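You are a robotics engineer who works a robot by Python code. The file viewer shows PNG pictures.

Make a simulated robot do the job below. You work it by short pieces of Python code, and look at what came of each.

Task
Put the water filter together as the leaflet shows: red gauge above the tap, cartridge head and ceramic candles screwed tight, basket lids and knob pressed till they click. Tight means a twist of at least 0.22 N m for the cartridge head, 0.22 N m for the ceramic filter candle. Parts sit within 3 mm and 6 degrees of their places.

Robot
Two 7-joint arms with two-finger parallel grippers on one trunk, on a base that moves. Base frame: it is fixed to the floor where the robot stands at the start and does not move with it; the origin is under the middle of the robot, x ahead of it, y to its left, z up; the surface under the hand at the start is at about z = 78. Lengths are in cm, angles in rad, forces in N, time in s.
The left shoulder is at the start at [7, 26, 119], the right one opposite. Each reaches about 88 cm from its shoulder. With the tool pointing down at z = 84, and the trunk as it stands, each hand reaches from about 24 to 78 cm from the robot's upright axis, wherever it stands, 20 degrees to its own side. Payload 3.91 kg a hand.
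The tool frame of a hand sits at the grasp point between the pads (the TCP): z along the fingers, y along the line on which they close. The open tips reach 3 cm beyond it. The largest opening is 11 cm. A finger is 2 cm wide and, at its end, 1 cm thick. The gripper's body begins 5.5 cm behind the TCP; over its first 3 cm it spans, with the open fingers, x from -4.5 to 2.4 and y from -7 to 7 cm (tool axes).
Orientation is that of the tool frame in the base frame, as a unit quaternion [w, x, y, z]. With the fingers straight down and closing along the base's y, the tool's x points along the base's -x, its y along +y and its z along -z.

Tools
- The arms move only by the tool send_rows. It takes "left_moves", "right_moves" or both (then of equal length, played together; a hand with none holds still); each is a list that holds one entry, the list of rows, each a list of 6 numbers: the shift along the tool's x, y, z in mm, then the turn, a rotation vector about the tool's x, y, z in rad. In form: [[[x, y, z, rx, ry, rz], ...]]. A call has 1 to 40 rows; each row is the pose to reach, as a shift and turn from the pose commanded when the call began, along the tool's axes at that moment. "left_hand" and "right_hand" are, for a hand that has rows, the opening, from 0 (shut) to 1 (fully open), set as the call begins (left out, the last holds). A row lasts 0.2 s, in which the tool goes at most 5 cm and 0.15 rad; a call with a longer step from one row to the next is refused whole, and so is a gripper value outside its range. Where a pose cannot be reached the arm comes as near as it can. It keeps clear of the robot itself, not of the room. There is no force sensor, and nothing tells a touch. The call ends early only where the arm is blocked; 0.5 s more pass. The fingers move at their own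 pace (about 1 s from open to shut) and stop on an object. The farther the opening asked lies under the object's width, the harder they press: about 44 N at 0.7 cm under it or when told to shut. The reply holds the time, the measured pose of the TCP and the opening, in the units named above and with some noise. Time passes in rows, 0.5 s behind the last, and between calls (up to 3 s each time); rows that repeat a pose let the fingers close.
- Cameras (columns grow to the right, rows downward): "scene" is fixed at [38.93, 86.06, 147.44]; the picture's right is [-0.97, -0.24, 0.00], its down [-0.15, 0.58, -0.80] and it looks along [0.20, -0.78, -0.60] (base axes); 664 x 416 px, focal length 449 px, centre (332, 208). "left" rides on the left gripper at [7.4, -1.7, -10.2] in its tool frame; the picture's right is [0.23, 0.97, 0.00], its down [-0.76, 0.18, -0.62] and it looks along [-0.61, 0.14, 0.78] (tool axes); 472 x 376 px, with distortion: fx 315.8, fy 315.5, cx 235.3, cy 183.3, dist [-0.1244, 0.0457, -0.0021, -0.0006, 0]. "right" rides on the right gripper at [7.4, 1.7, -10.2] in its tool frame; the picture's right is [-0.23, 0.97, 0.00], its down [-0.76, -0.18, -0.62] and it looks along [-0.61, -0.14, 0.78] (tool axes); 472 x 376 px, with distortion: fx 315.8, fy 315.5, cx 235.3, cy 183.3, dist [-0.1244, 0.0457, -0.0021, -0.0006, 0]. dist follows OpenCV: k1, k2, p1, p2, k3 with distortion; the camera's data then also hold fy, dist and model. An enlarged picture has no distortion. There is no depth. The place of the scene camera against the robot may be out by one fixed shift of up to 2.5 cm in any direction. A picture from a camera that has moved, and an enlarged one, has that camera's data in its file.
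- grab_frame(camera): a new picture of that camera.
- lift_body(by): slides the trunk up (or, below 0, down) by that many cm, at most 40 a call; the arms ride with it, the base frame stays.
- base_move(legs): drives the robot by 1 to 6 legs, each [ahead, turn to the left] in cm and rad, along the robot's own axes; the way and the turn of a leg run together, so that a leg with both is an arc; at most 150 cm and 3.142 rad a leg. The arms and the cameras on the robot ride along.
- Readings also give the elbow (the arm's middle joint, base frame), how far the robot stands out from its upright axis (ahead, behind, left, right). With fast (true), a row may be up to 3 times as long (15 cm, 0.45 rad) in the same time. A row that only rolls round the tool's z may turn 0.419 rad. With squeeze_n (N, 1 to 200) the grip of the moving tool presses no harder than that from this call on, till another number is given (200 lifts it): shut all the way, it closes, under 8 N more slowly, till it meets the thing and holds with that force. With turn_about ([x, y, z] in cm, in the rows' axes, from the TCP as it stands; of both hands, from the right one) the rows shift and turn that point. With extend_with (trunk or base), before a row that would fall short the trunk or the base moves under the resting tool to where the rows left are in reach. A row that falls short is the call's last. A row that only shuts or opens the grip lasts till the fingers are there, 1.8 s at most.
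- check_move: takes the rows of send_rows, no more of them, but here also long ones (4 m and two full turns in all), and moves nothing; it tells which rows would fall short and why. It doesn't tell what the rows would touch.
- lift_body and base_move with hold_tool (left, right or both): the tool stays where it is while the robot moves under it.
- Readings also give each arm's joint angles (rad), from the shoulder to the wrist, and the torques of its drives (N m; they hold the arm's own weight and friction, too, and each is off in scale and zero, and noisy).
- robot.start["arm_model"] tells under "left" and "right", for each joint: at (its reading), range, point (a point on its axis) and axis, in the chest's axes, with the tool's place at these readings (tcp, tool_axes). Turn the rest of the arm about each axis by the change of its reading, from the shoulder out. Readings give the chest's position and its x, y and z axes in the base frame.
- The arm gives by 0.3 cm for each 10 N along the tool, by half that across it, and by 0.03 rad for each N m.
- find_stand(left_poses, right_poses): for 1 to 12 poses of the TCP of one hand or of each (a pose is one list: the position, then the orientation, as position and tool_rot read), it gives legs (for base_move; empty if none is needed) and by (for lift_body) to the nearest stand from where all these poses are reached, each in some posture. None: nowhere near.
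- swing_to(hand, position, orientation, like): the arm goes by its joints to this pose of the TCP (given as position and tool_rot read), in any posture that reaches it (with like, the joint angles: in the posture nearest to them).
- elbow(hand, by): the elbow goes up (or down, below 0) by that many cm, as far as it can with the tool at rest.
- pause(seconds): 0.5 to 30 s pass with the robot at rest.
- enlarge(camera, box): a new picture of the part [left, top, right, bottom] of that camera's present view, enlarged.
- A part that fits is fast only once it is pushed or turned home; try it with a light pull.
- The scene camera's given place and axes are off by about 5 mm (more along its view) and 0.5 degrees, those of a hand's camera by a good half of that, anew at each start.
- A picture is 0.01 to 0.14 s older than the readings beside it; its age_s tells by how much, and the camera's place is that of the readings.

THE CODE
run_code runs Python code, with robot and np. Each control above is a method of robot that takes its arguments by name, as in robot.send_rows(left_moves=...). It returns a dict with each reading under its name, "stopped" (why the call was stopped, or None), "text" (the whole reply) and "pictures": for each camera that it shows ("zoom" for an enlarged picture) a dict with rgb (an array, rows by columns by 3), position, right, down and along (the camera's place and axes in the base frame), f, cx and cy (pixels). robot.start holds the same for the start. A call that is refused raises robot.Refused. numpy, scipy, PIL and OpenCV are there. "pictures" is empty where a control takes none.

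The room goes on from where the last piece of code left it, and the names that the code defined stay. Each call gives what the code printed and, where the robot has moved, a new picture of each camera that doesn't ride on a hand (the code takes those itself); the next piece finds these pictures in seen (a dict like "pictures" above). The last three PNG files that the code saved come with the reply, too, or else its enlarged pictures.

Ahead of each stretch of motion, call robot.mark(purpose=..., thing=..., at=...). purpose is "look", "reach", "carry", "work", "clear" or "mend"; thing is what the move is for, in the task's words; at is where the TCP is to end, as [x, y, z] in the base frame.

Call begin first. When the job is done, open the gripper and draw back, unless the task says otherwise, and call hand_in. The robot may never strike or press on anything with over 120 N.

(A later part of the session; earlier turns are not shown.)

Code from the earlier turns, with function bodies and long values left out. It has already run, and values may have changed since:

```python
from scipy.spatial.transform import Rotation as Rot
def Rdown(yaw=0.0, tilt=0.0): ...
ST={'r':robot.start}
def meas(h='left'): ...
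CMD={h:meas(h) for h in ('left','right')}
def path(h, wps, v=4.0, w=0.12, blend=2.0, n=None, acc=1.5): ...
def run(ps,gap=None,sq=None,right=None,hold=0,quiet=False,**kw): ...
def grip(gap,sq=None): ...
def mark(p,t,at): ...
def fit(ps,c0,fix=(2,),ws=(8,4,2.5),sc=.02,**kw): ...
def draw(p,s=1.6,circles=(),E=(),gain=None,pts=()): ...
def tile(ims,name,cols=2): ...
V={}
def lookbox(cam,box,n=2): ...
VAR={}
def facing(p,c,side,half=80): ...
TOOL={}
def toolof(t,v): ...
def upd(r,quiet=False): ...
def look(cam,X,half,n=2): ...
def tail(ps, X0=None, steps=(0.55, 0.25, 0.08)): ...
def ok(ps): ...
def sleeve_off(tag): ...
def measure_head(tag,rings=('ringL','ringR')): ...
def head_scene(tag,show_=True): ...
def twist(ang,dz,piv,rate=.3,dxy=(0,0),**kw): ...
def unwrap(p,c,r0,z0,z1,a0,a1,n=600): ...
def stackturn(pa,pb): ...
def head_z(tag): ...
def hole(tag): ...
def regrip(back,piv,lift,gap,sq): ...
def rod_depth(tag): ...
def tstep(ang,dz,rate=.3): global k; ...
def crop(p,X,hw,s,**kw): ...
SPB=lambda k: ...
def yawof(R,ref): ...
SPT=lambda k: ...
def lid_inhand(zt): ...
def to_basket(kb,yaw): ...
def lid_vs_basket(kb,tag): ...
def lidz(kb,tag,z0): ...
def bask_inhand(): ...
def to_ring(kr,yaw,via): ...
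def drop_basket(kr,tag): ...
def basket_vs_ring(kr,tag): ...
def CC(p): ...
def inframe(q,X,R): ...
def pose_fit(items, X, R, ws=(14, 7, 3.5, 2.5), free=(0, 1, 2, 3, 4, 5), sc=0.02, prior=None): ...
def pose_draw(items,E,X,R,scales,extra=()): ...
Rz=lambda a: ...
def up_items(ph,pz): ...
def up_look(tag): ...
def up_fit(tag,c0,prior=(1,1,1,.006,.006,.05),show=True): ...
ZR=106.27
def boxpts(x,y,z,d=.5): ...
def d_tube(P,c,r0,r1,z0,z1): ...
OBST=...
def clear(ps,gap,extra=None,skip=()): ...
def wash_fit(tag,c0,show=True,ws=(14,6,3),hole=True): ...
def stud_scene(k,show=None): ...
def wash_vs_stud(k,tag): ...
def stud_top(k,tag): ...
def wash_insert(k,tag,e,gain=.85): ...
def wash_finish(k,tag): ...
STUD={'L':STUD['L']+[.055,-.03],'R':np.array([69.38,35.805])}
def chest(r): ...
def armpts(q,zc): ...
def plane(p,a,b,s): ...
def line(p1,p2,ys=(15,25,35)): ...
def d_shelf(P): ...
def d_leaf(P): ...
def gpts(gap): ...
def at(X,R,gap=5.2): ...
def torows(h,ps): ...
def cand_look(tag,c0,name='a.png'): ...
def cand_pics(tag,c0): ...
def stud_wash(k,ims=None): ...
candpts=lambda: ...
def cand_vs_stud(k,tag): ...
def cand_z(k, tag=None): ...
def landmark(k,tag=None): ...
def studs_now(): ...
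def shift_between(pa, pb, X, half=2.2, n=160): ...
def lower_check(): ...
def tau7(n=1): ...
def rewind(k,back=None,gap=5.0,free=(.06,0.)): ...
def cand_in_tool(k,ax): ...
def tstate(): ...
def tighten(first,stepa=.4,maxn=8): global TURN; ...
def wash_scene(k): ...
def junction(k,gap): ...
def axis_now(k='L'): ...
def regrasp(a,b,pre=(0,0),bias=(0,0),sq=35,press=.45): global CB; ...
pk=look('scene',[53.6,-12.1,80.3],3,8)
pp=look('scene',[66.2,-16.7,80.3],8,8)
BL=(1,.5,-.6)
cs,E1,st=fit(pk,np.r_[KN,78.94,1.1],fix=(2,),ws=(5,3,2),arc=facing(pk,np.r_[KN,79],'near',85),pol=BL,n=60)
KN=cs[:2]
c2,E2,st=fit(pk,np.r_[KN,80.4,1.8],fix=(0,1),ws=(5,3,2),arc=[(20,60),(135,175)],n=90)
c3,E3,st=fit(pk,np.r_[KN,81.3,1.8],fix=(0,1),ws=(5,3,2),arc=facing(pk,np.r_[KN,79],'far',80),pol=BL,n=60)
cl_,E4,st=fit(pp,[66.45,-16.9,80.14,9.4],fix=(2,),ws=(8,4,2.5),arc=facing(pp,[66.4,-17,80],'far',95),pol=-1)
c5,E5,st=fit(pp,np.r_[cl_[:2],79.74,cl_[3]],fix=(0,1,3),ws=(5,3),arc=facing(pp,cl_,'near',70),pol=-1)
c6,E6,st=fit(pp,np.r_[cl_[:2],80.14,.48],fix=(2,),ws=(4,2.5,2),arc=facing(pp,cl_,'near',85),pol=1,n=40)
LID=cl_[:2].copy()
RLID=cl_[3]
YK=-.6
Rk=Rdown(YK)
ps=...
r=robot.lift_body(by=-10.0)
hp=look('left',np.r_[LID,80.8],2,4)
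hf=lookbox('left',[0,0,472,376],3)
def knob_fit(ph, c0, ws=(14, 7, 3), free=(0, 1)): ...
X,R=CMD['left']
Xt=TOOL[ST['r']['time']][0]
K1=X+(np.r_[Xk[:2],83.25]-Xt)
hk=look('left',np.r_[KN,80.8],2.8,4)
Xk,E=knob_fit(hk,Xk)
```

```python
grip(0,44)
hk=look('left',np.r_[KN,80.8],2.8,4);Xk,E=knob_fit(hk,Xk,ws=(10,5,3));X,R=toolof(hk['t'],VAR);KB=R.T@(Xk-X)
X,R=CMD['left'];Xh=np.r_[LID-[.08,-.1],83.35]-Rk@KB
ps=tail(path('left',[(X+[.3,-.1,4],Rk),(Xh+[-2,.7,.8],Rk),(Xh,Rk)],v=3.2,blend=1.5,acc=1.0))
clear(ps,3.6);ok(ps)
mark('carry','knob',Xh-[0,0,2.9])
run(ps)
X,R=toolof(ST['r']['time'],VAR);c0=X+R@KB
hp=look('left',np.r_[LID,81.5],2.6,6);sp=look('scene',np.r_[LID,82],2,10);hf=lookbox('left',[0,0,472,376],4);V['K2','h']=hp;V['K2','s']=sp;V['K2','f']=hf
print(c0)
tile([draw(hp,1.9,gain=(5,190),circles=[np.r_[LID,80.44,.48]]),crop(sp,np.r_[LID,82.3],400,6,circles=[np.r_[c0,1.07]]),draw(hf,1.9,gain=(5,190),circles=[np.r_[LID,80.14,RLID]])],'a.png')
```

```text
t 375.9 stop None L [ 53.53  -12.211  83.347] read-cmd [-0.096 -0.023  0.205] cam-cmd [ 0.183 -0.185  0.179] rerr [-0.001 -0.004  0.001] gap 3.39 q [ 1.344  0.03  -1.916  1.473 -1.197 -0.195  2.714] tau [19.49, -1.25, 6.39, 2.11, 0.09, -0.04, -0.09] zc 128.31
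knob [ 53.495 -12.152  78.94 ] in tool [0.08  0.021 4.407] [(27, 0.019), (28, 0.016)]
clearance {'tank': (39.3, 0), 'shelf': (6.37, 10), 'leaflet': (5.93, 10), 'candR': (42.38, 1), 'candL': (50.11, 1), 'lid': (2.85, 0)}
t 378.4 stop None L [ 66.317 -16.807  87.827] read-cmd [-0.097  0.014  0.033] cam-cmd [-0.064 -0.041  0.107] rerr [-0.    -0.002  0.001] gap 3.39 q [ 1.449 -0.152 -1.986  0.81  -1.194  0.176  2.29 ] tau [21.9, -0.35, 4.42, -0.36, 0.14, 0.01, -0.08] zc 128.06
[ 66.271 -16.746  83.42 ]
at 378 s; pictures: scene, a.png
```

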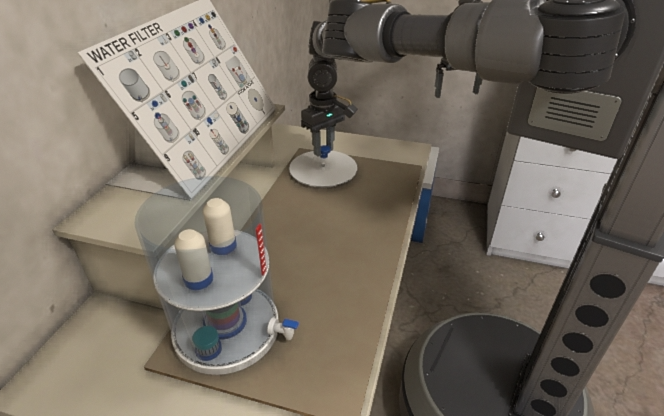

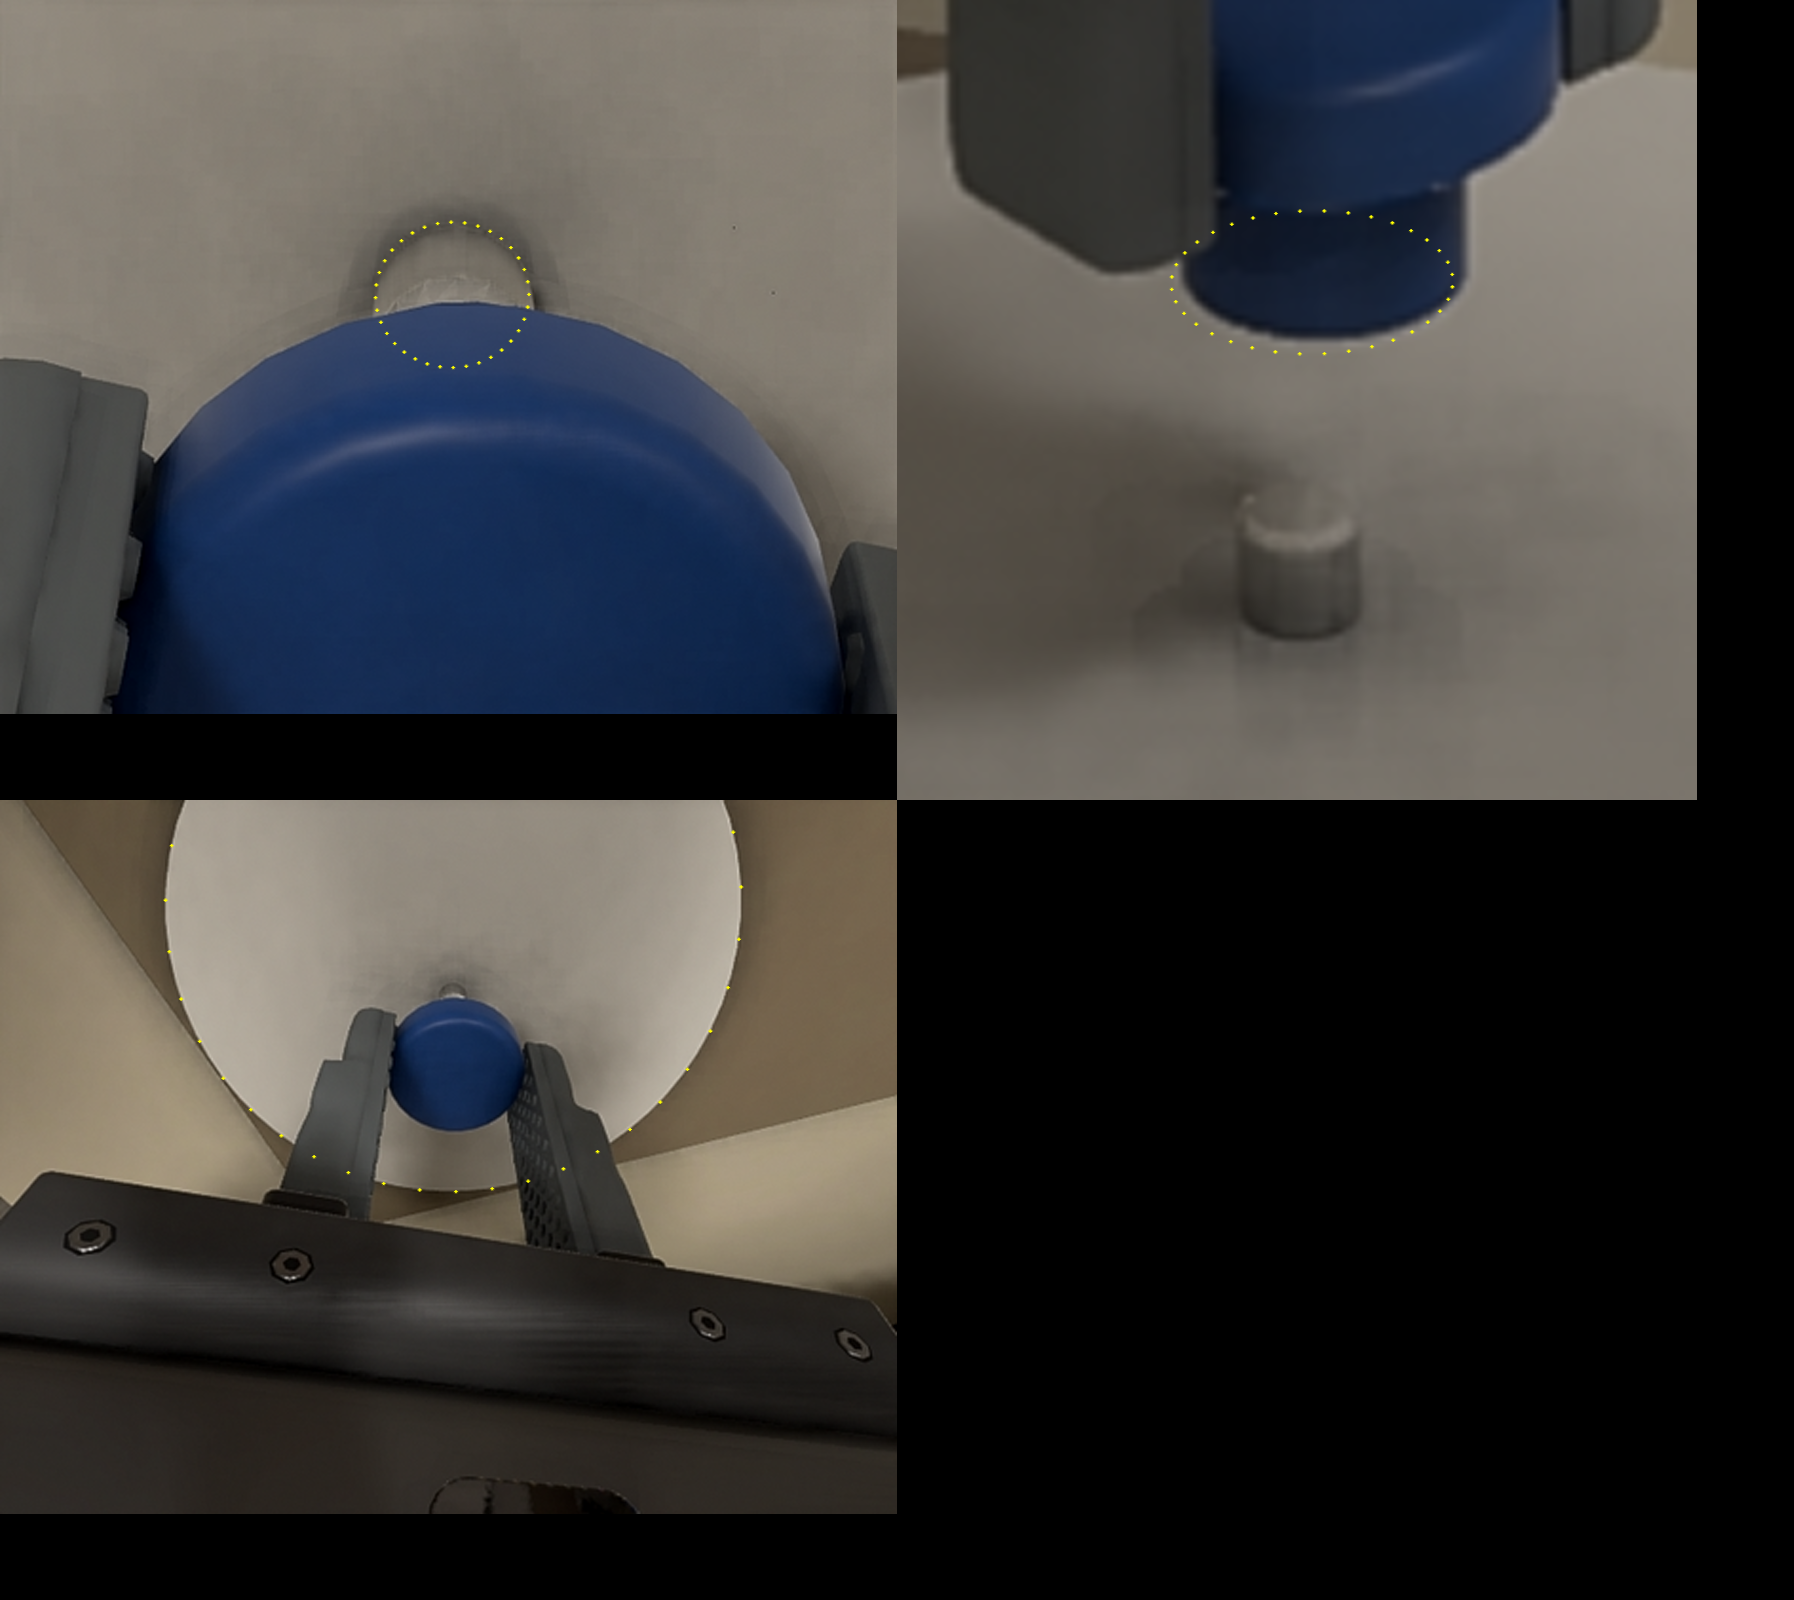

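```python
def knob_vs_peg(tag,show=True):
    global KB
    t=ST['r']['time'];X,R=toolof(t,VAR);c0=X+R@KB
    hk=look('left',c0+[0,0,2],2.8,3);hf=lookbox('left',[0,0,472,376],6);sp=look('scene',np.r_[LID,c0[2]-.5],2,10);V[tag,'f']=hf;V[tag,'s']=sp
    Xk,Ek=knob_fit(hk,c0,ws=(10,5,3))
    a0=np.degrees(np.arctan2(R[1,0],R[0,0]))
    its=[(hf,[0,0,0,RLID],[(a0-128,a0-70),(a0+60,a0+125),(a0+155,a0+180)],dict(pol=-1,n=180),1)]
    Xl,_,El,rep=pose_fit(its,np.r_[LID,80.14],np.eye(3),ws=(5,3,2),free=(0,1,2))
    dz=80.14-Xl[2];eh=Xk[:2]-Xl[:2];zk=Xk[2]+dz
    cs,Es,st=fit(sp,np.r_[c0[:2],zk,1.07],fix=(2,3),ws=(5,3,2),arc=[(105,185),(50,75)],pol=(1,.5,-.6),n=90)
    cp,Ep,st2=fit(sp,np.r_[LID,ZP,.47],fix=(2,3),ws=(3,2),arc=facing(sp,np.r_[LID,80],'near',85),pol=1,n=48)
    print('lid',Xl,rep,'| knob foot z',round(zk,3),'| hand',eh,'| scene vs rim centre',cs[:2]-LID,st,'peg',cp[:2]-LID,st2)
    if show: tile([draw(hf,1.9,gain=(5,190),E=El),crop(sp,np.r_[LID,c0[2]-.5],400,6,E=Es+Ep)],'a.png')
    return eh,cs[:2]-LID,zk
KB=np.array([.135,0,4.31])
c=np.r_[LID,80.45,.47];cz,E,st=fit(V['lid','s'],c,fix=(0,1),ws=(3,2),arc=facing(V['lid','s'],c,'near',85),pol=1,n=48);print('peg foot',cz,st);ZP=cz[2]
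c=np.r_[LID,81.15,.47];cz,E,st=fit(V['K2','s'],c,fix=(0,1,3),ws=(3,2),arc=facing(V['lid','s'],c,'near',70),pol=-1,n=48);print('peg shoulder',cz,st)
e=knob_vs_peg('K2')
```

```text
peg foot [ 66.423 -16.831  80.447   0.474] (23, 0.004)
peg shoulder [ 66.423 -16.831  81.238   0.47 ] (19, 0.006)
knob [ 66.218 -16.737  83.517] in tool [ 0.129 -0.     4.31 ] [(28, 0.003), (28, 0.004)]
lid [ 66.4   -16.832  80.11 ] [(63, 0.0)] | knob foot z 83.547 | hand [-0.182  0.095] | scene vs rim centre [-0.243  0.063] (27, 0.002) peg [-0.006  0.019] (23, 0.002)
at 378 s; pictures: a.png
```

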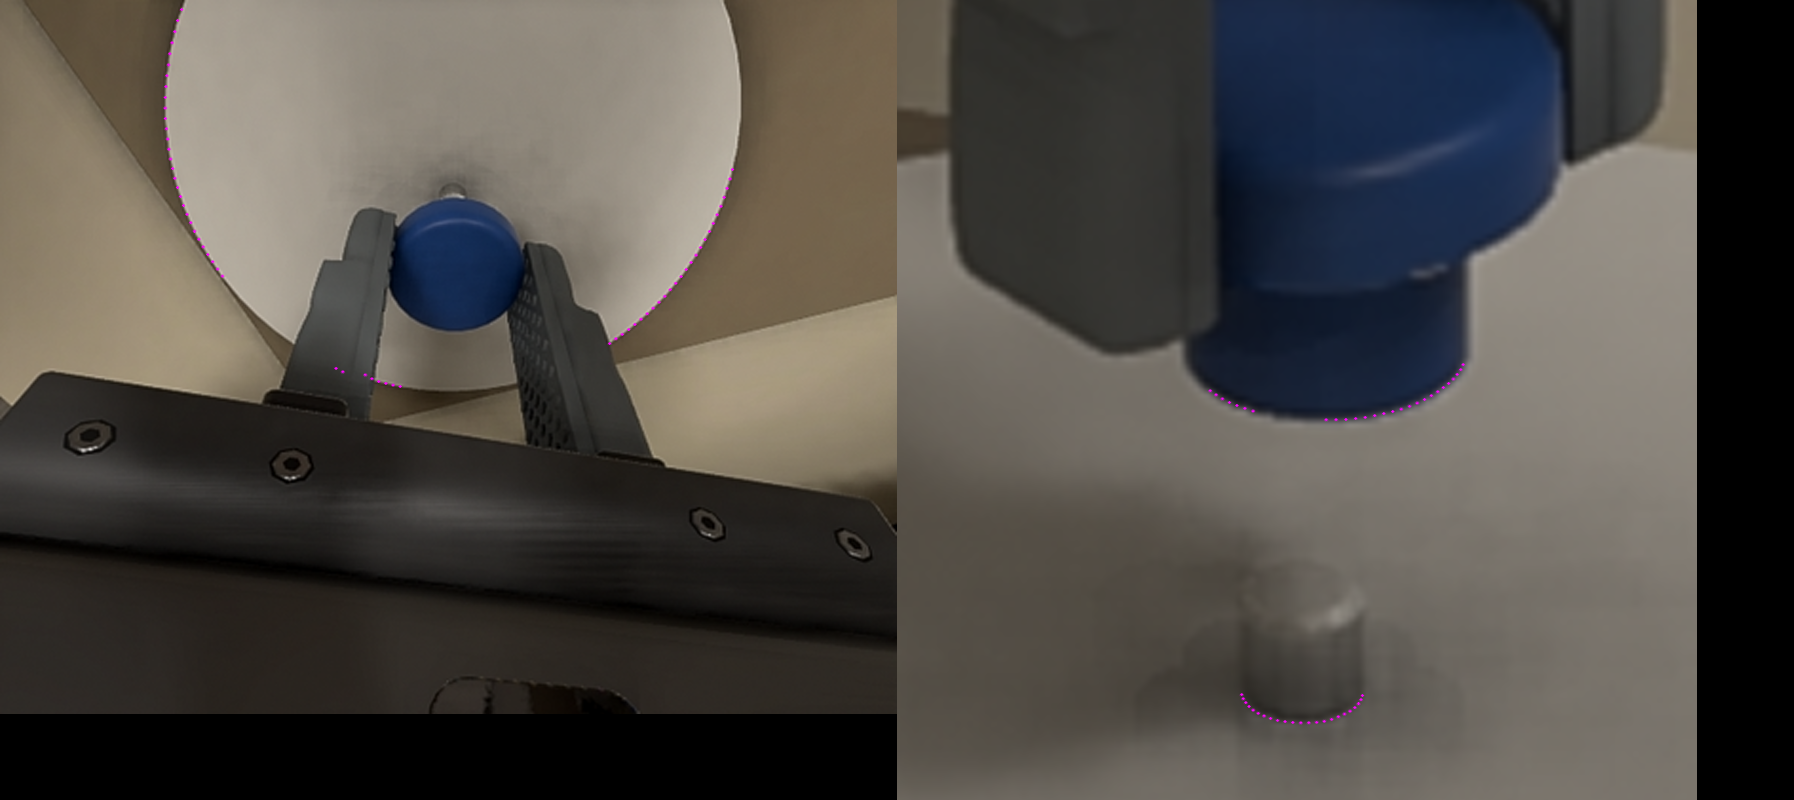

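```python
X,R=CMD['left'];d=np.array([.2,-.08,0])
run([(X+d*f+[0,0,-z],R) for f,z in((.5,.5),(.9,1.15),(1,1.6),(1,1.83),(1,1.9))])
e=knob_vs_peg('K3')
```

```text
t 379.8 stop None L [ 66.644 -16.911  85.958] read-cmd [ 0.033 -0.016  0.053] cam-cmd [ 0.062 -0.059  0.15 ] rerr [-0.001 -0.003  0.001] gap 3.39 q [ 1.41  -0.185 -2.019  0.719 -1.168  0.199  2.25 ] tau [22.19, -1.08, 4.14, -0.64, 0.19, 0.06, -0.1] zc 128.06
knob [ 66.55  -16.84   81.648] in tool [0.133 0.001 4.31 ] [(28, 0.004), (28, 0.004)]
lid [ 66.465 -16.784  80.076] [(61, 0.0)] | knob foot z 81.712 | hand [ 0.085 -0.056] | scene vs rim centre [ 0.037 -0.043] (27, 0.003) peg [0.002 0.025] (23, 0.005)
at 380 s; pictures: scene, a.png
```

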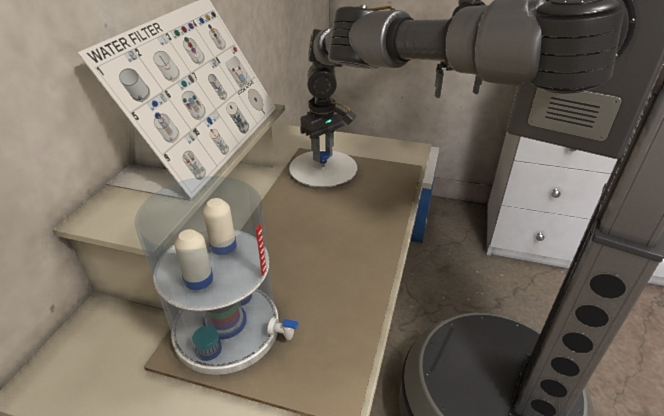

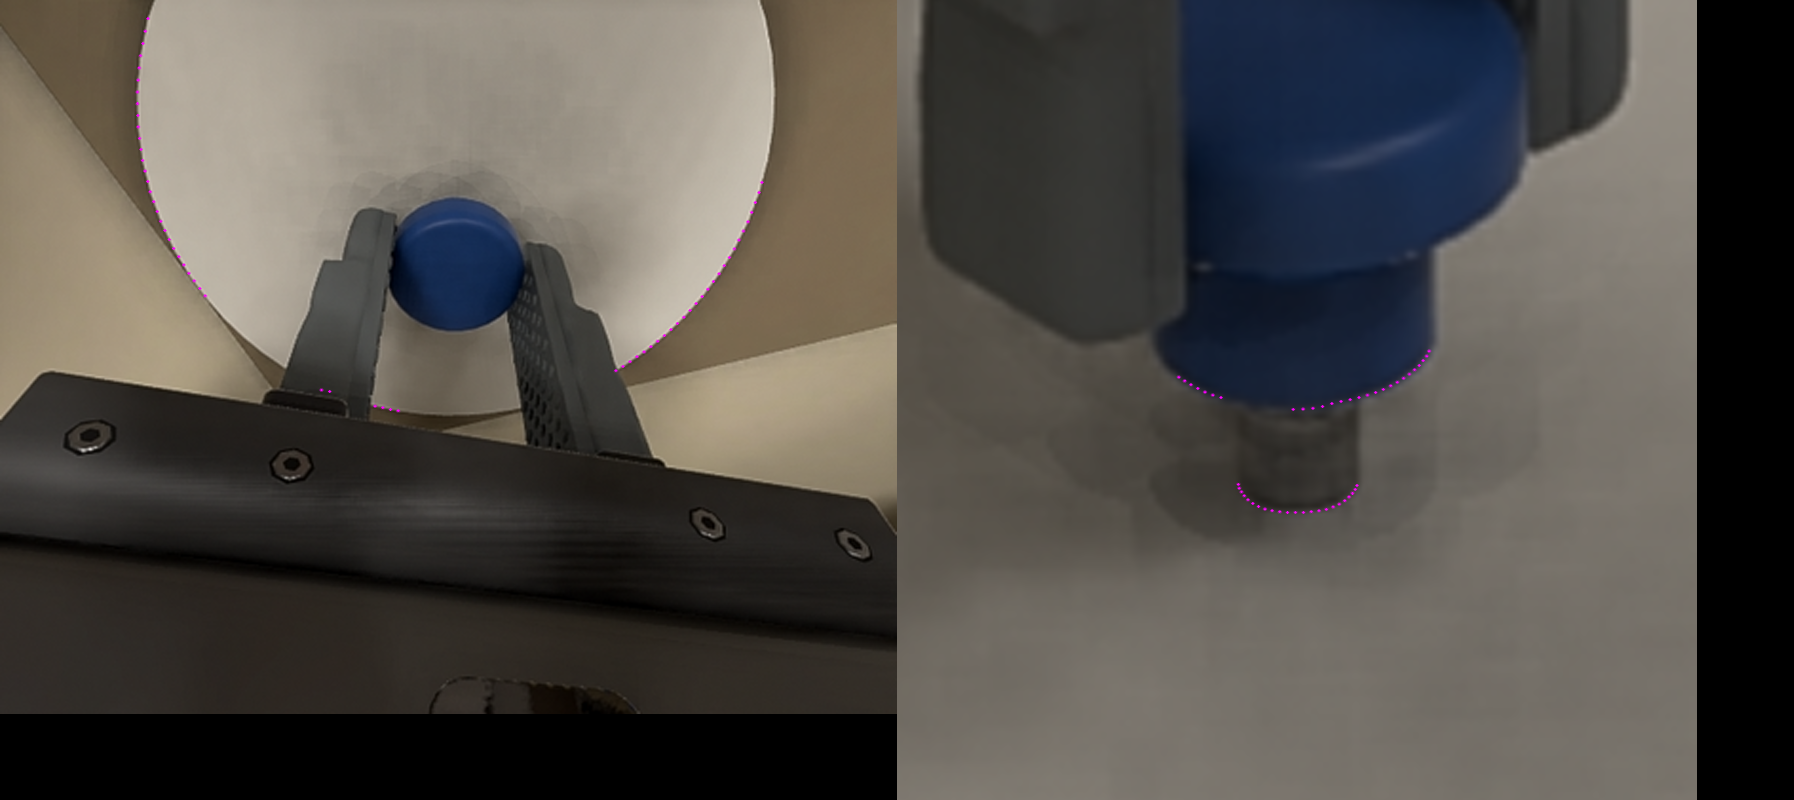

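```python
X,R=CMD['left'];d=np.array([-.035,.045,0])
run([(X+d+[0,0,-z],R) for z in(.12,.28,.48,.7)])
e=knob_vs_peg('K4')
```

```text
t 381.0 stop None L [ 66.42  -16.918  85.249] read-cmd [-0.202 -0.091  0.003] cam-cmd [-0.082 -0.087  0.182] rerr [-0.002 -0.003  0.001] gap 3.39 q [ 1.398 -0.188 -2.025  0.707 -1.159  0.194  2.246] tau [22.03, -0.82, 3.86, -0.33, 0.18, 0.07, 0.04] zc 128.06
knob [ 66.325 -16.848  80.939] in tool [0.134 0.002 4.31 ] [(27, 0.004), (28, 0.004)]
lid [ 66.331 -16.856  80.054] [(61, 0.0)] | knob foot z 81.024 | hand [-0.006  0.008] | scene vs rim centre [-0.049  0.025] (27, 0.003) peg [-0.03   0.054] (23, 0.015)
at 381 s; pictures: scene, a.png
```

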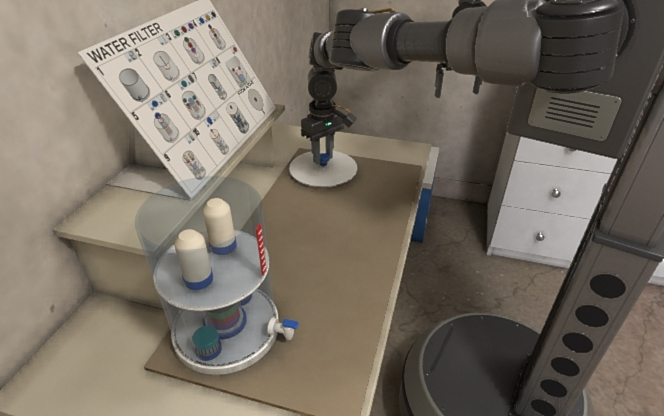

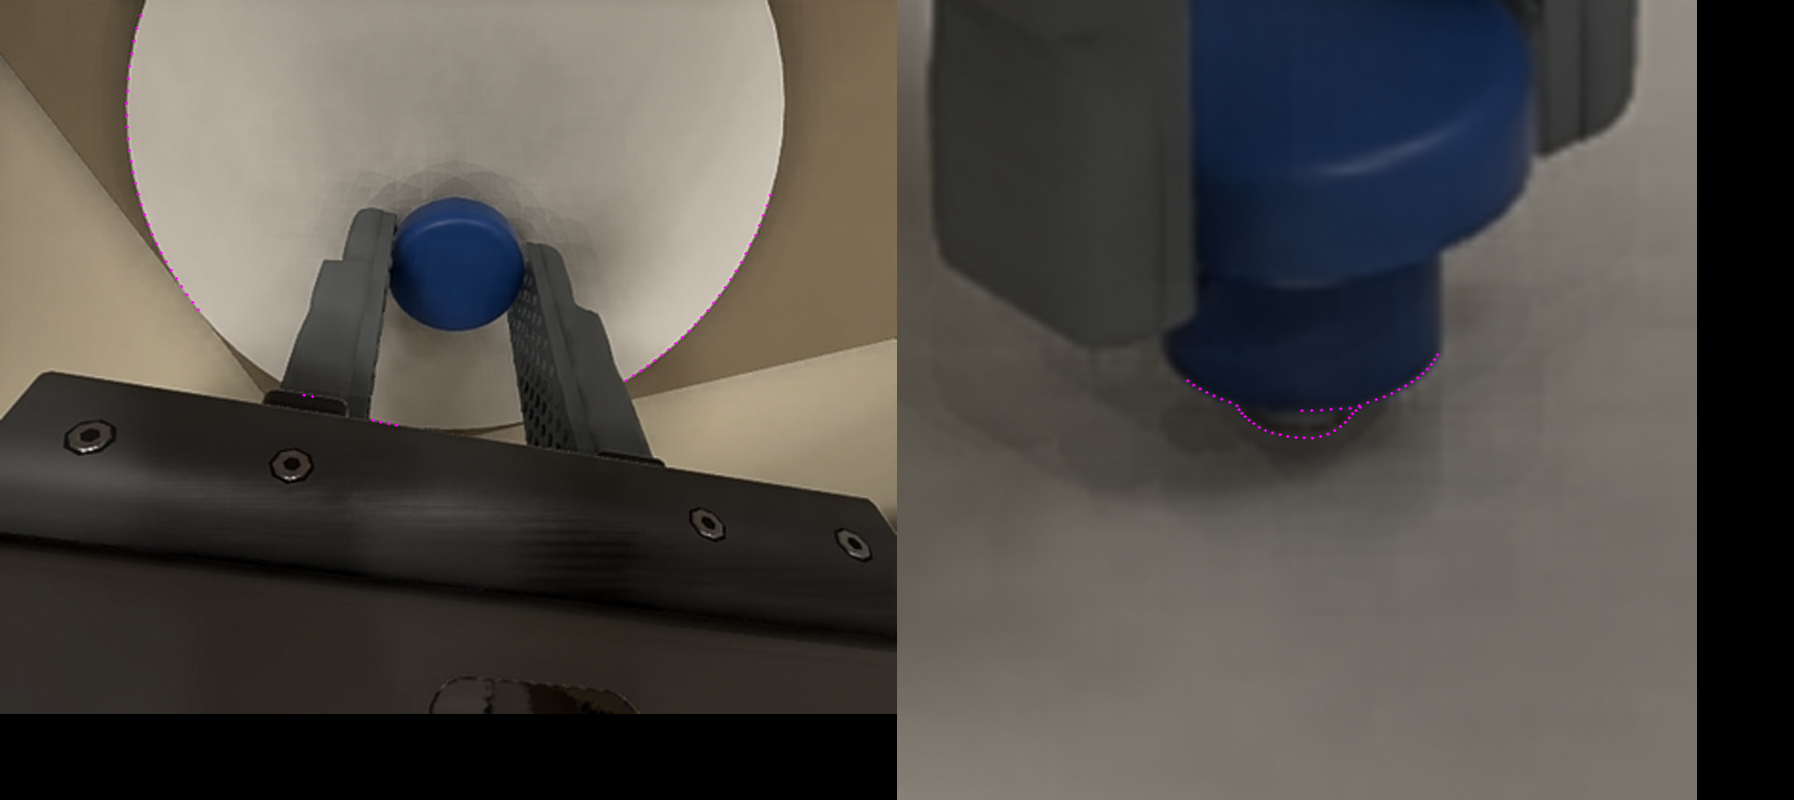

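```python
X,R=CMD['left'];XK0=X.copy()
mark('work','knob',X+[0,0,-.57])
run([(X+[0,0,-z],R) for z in(.25,.55,.85,1.15,1.45)])
e=knob_vs_peg('K5')
```

```text
t 382.3 stop None L [ 66.419 -16.835  84.757] read-cmd [-0.092  0.029  1.023] cam-cmd [-0.193 -0.04   1.077] rerr [-0.005 -0.004  0.002] gap 3.39 q [ 1.381 -0.201 -2.035  0.667 -1.148  0.204  2.227] tau [11.36, -1.39, 1.66, 1.54, 0.13, 0.13, 0.05] zc 128.0
knob [ 66.326 -16.772  80.446] in tool [0.14  0.009 4.31 ] [(27, 0.005), (28, 0.004)]
lid [ 66.276 -16.79   80.109] [(57, -0.0)] | knob foot z 80.477 | hand [0.05  0.018] | scene vs rim centre [-0.06   0.046] (27, 0.003) peg [0. 0.] (0, nan)
at 382 s; pictures: scene, a.png
```

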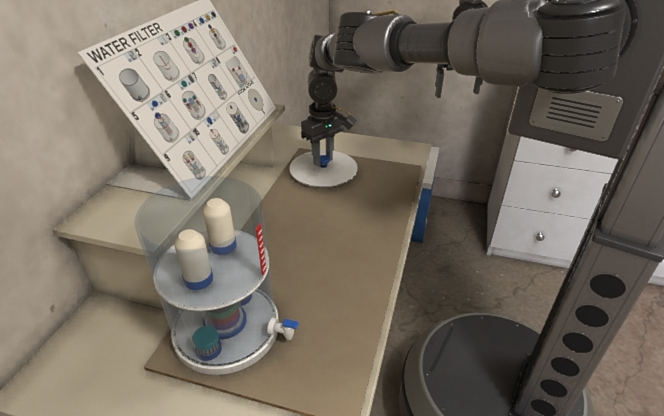

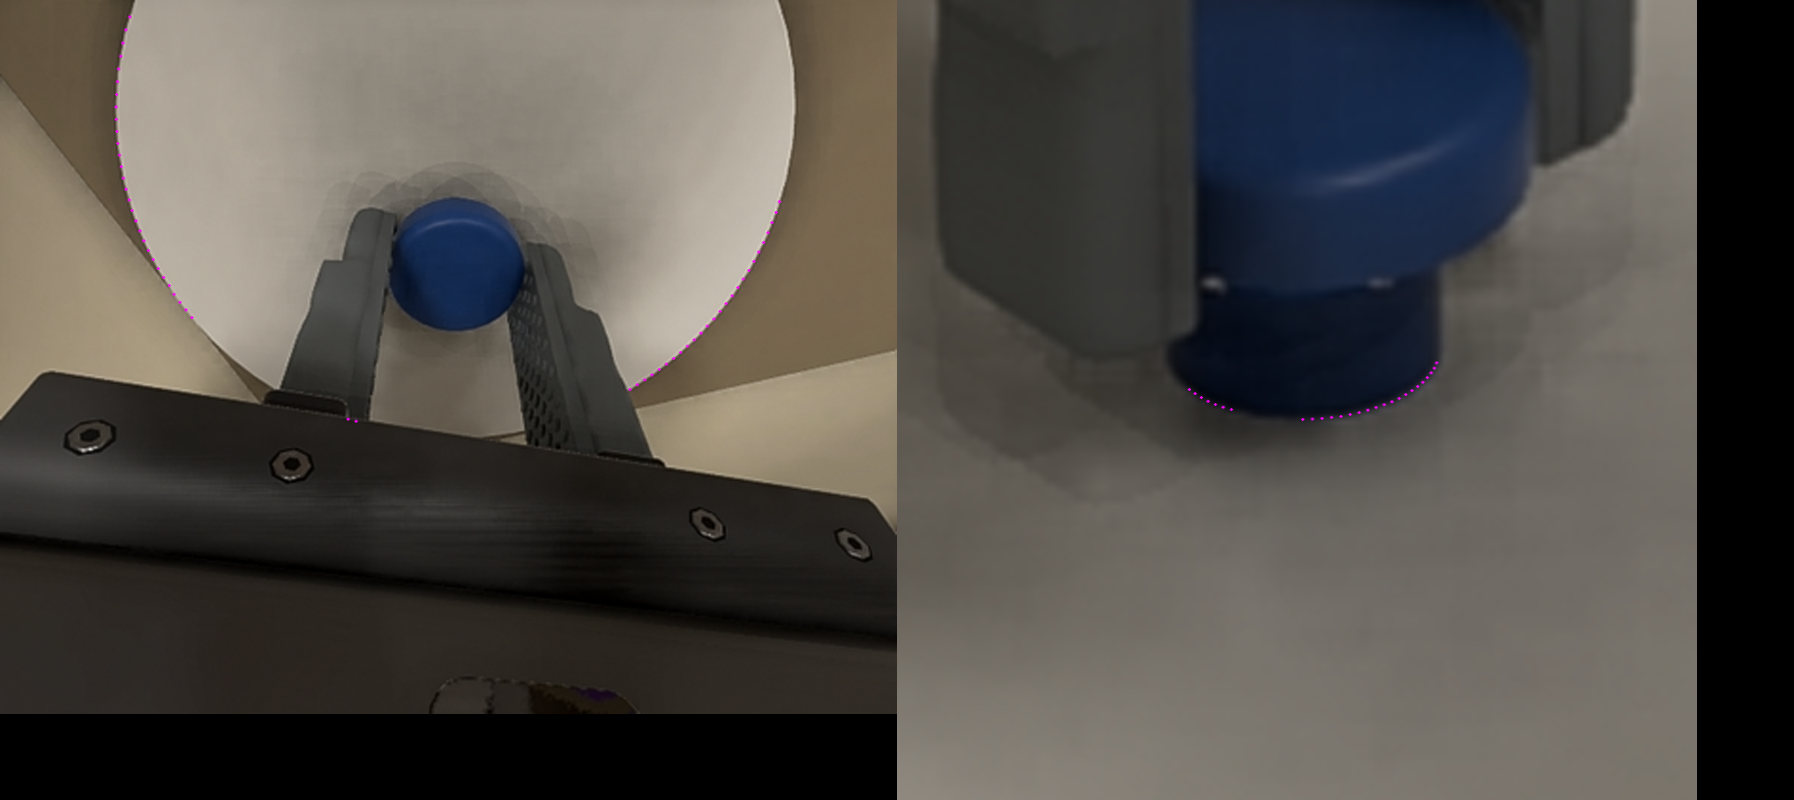

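```python
X,R=CMD['left']
run([(X+[0,0,-.25],R),(X+[0,0,-.45],R)])
e=knob_vs_peg('K6',show=False)
X,R=CMD['left'];Xs=XK0+[0,0,-.55]
run([(Xs+[0,0,z],R) for z in(-.7,-.1,.35,.8,1.1)])
def lid_in_tool(tag,show=True,z0=None):
    global LB,LR
    t=ST['r']['time'];X,R=toolof(t,VAR);c0=X+R@KB-[0,0,.31]
    hf=lookbox('left',[0,0,472,376],6);sp=look('scene',c0,10.5,8);V[tag,'f']=hf;V[tag,'s']=sp
    a0=np.degrees(np.arctan2(R[1,0],R[0,0]))
    its=[(hf,[0,0,0,RLID],[(a0-125,a0-65),(a0+45,a0+120)],dict(n=180),1)]
    Xl,_,El,rep=pose_fit(its,c0,np.eye(3),ws=(8,4,2),free=(0,1,2))
    its2=[(sp,[0,0,0,RLID],('far',95),dict(n=90),1),(sp,[0,0,-.41,RLID],('near',75),dict(n=90,pol=-1),1)]
    Xs_,Rs_,Es,rep2=pose_fit(its2,c0,np.eye(3),ws=(8,4,2),free=(0,1,3,4),prior=[1,1,1,.03,.03,.03])
    print('lid in tool (hand)',R.T@(Xl-X),rep,'lid',Xl,'| scene',Xs_,Rot.from_matrix(Rs_).as_rotvec(),rep2)
    if show: tile([draw(hf,1.9,gain=(5,190),E=El),draw(sp,1.45,E=Es)],'a.png')
    return R.T@(Xl-X)
LB=lid_in_tool('K7')
print('on the table it was',(lambda X,R:R.T@(np.array([66.276,-16.79,80.109])-X))(*toolof(382.3,VAR)))
sp=look('scene',TOOL[ST['r']['time']][0]-[0,0,4],2,8);tile([crop(sp,TOOL[ST['r']['time']][0]-[0,0,4],400,6)],'b.png')
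```

```text
t 382.8 stop None L [ 66.416 -16.834  84.758] read-cmd [-0.092  0.029  1.473] cam-cmd [-0.2   -0.039  1.529] rerr [-0.005 -0.004  0.002] gap 3.39 q [ 1.379 -0.206 -2.04   0.653 -1.148  0.211  2.22 ] tau [7.2, -1.04, 0.39, 0.64, 0.64, -0.03, -0.12] zc 128.01
knob [ 66.323 -16.771  80.447] in tool [0.14  0.007 4.31 ] [(27, 0.005), (28, 0.004)]
lid [ 66.269 -16.786  80.111] [(57, -0.0)] | knob foot z 80.476 | hand [0.054 0.015] | scene vs rim centre [-0.059  0.046] (27, 0.003) peg [0. 0.] (0, nan)
t 384.1 stop None L [ 66.469 -16.782  85.682] read-cmd [-0.132  0.039 -0.027] cam-cmd [-0.055  0.054 -0.023] rerr [ 0.    -0.003  0.   ] gap 3.39 q [ 1.401 -0.178 -2.004  0.723 -1.173  0.178  2.243] tau [22.71, -0.53, 3.87, -0.46, -0.02, 0.05, -0.14] zc 128.02
lid in tool (hand) [ 0.206 -0.004  4.641] [(55, 0.001)] lid [ 66.312 -16.669  81.04 ] | scene [ 66.345 -16.699  81.062] [0.004 0.001 0.   ] [(40, 0.001), (38, 0.002)]
on the table it was [ 0.173 -0.034  4.647]
at 384 s; pictures: scene, a.png, b.png
```

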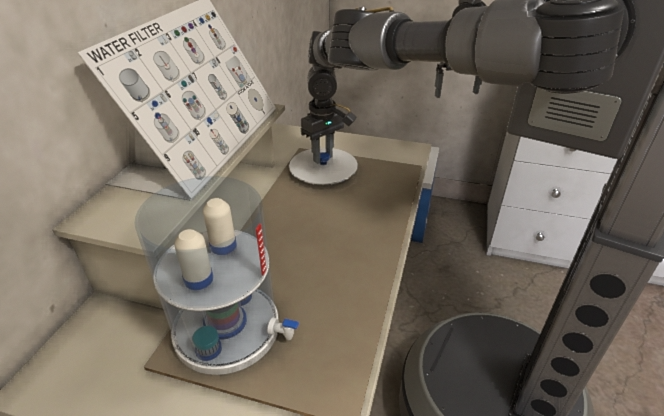

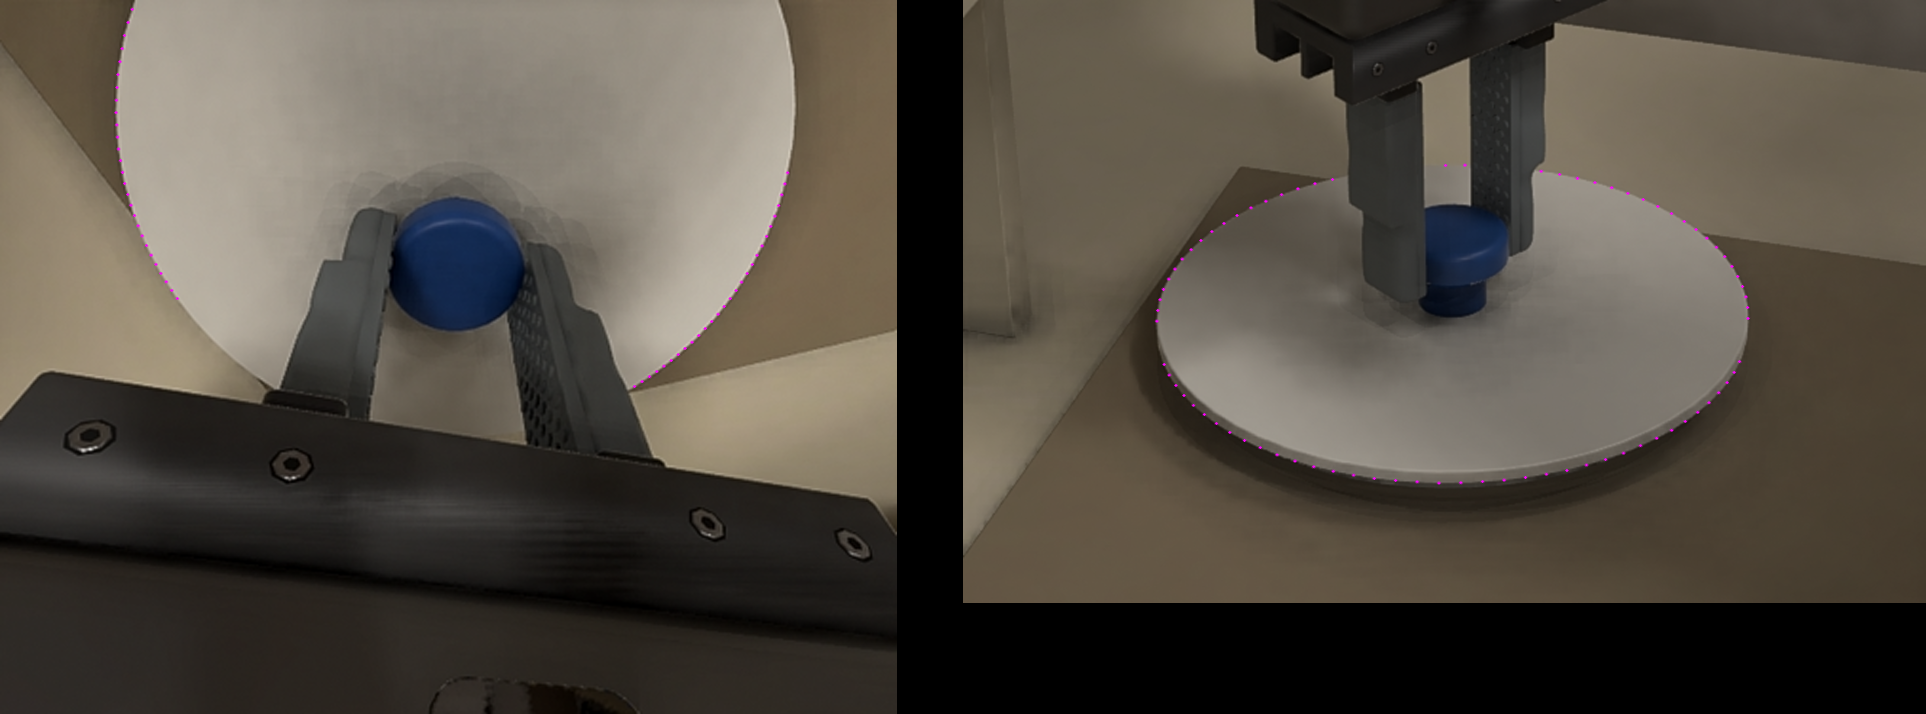

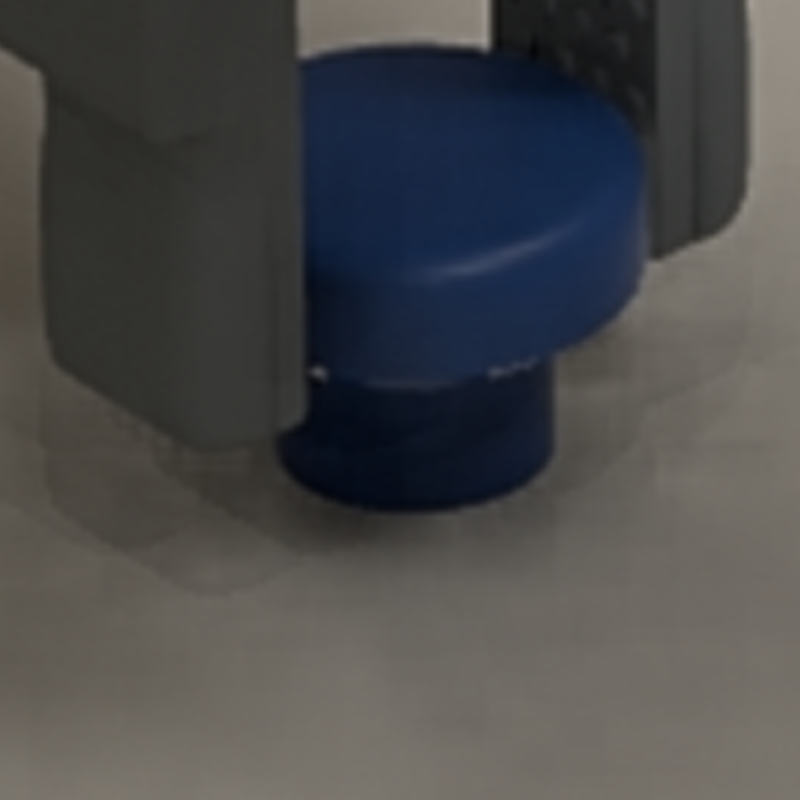

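```python
LB=np.array([.15,0,4.645]);del OBST['lid']
a_=np.linspace(0,2*np.pi,90);lidpts=np.vstack([np.stack([LB[0]+r_*np.cos(a_),r_*np.sin(a_),0*a_+LB[2]+z],1) for r_,z in((9.4,0),(9.4,.41),(8.4,1.2),(6,1.2),(3,1.2))])
STUD['L']=junction('L',-.07);STUD['R']=junction('R',-.07);UC=(STUD['L']+STUD['R'])/2;print(UC)
YLd=-.8;Rl=Rdown(YLd);Xh=np.r_[UC-[.05,0],ZR+.41+1.35]-Rl@LB
X,R=CMD['left']
ps=tail(path('left',[(X+[-.8,.3,3],R),(np.r_[63.5,-8,100],Rdown(-.75)),(np.r_[65,14,114.3],Rl),(Xh+[-.2,-1.5,1.8],Rl),(Xh,Rl)],v=3.4,w=.14,blend=2.2,acc=.6))
for p in ps: print(p[0].round(1),round(yawof(p[1],0),2))
cl=clear(ps,3.5,extra=lidpts);ok(ps)
```

```text
[69.464 39.826]
[ 66.5 -16.8  86. ] -0.6
[ 66.2 -16.7  86.9] -0.6
[ 65.9 -16.4  88.3] -0.6
[ 65.5 -15.5  90.1] -0.62
[ 65.1 -13.9  92.2] -0.65
[ 64.5 -11.9  94.8] -0.68
[64.  -9.9 97.4] -0.72
[63.6 -7.8 99.9] -0.75
[ 63.7  -5.2 101.8] -0.76
[ 63.9  -2.4 103.6] -0.76
[ 64.1   0.3 105.4] -0.77
[ 64.3   3.1 107.2] -0.78
[ 64.4   5.9 109. ] -0.78
[ 64.6   8.7 110.8] -0.79
[ 64.8  11.4 112.6] -0.79
[ 65.1  14.3 114.1] -0.8
[ 65.6  17.5 114.3] -0.8
[ 66.2  20.7 114.3] -0.8
[ 66.8  24.  114.4] -0.8
[ 67.4  27.3 114.4] -0.8
[ 67.9  30.5 114.4] -0.8
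[ 68.5  33.6 114.4] -0.8
[ 69.   36.2 114.5] -0.8
[ 69.3  37.9 114.1] -0.8
[ 69.4  39.  113.2] -0.8
[ 69.5  39.5 112.9] -0.8
[ 69.5  39.7 112.7] -0.8
[ 69.5  39.7 112.7] -0.8
clearance {'tank': (0.58, 27), 'shelf': (4.89, 7), 'leaflet': (4.74, 7), 'candR': (2.03, 27), 'candL': (2.03, 27)}
at 384 s; pictures: scene, 3063_zoom.png, 3064_zoom.png, 3065_zoom.png
```

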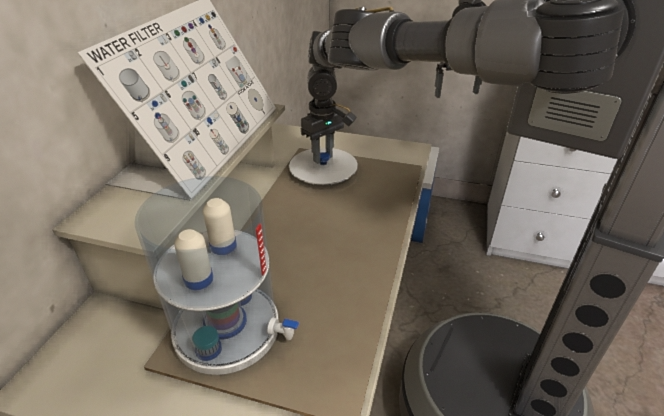

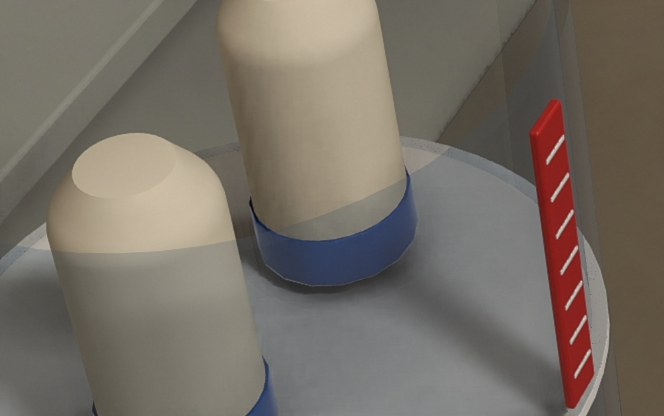

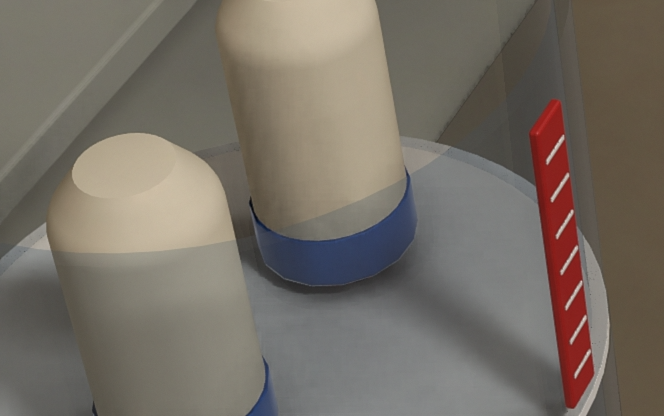

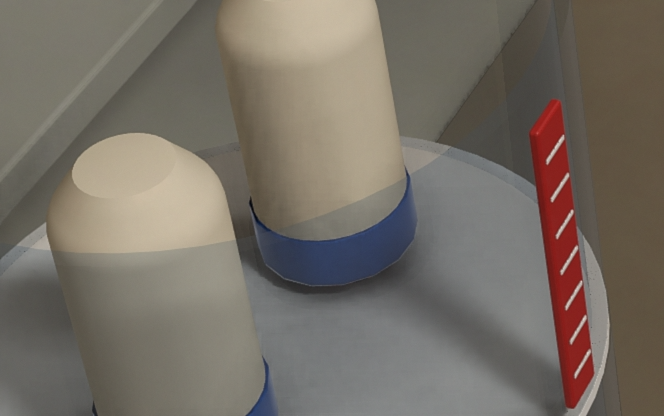

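```python
pr=look('scene',np.r_[UC,ZR],10.5,10);V['rim']=pr
cr,Er,st=fit(pr,np.r_[UC,ZR,9.02],fix=(0,1),ws=(3,2),arc=facing(pr,np.r_[UC,ZR],'far',95),thr=1.0,n=120);print('rim, xy fixed',cr,st)
cr2,Er,st=fit(pr,np.r_[UC,cr[2],cr[3]],fix=(2,3),ws=(3,2),arc=facing(pr,np.r_[UC,ZR],'far',95),thr=1.0,n=120);print('rim',cr2,st)
tile([draw(pr,2.2,E=Er,gain=(40,170))],'b.png')
X,R=CMD['left']
ps=tail(path('left',[(X+[-.8,.3,3],R),(np.r_[63.5,-8,100],Rdown(-.75)),(np.r_[65,14,114.5],Rl),(Xh+[-.05,-.5,2.0],Rl),(Xh,Rl)],v=3.4,w=.14,blend=1.6,acc=.6))
cl=clear(ps,3.5,extra=lidpts);ok(ps)
mark('carry','lid with its knob',Xh-[0,0,1.35])
run(ps)
lid_in_tool('K8');X,R=toolof(ST['r']['time'],VAR);print('by tool',X+R@LB,(X+R@LB)[:2]-UC)
```

```text
rim, xy fixed [ 69.464  39.826 106.231   9.032] (60, 0.002)
rim [ 69.464  39.826 106.231   9.032] (60, 0.002)
clearance {'tank': (0.58, 27), 'shelf': (4.89, 7), 'leaflet': (4.74, 7), 'candR': (2.03, 27), 'candL': (2.03, 27)}
t 390.4 stop None L [ 69.519  39.928 112.529] read-cmd [-0.059  0.262 -0.175] cam-cmd [ 0.06   0.158 -0.117] rerr [-0.007 -0.001 -0.002] gap 3.39 q [ 2.381  1.073 -2.475  1.539 -1.415  0.361  1.393] tau [14.09, -11.26, 7.09, -0.56, 0.08, 0.0, -0.02] zc 128.29
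lid in tool (hand) [ 0.173 -0.051  4.651] [(56, -0.001)] lid [ 69.368  39.983 107.877] | scene [ 69.435  40.068 107.908] [-0.001  0.002  0.   ] [(42, -0.006), (30, 0.002)]
by tool [ 69.42   40.002 107.883] [-0.044  0.177]
at 390 s; pictures: scene, b.png, a.png
```

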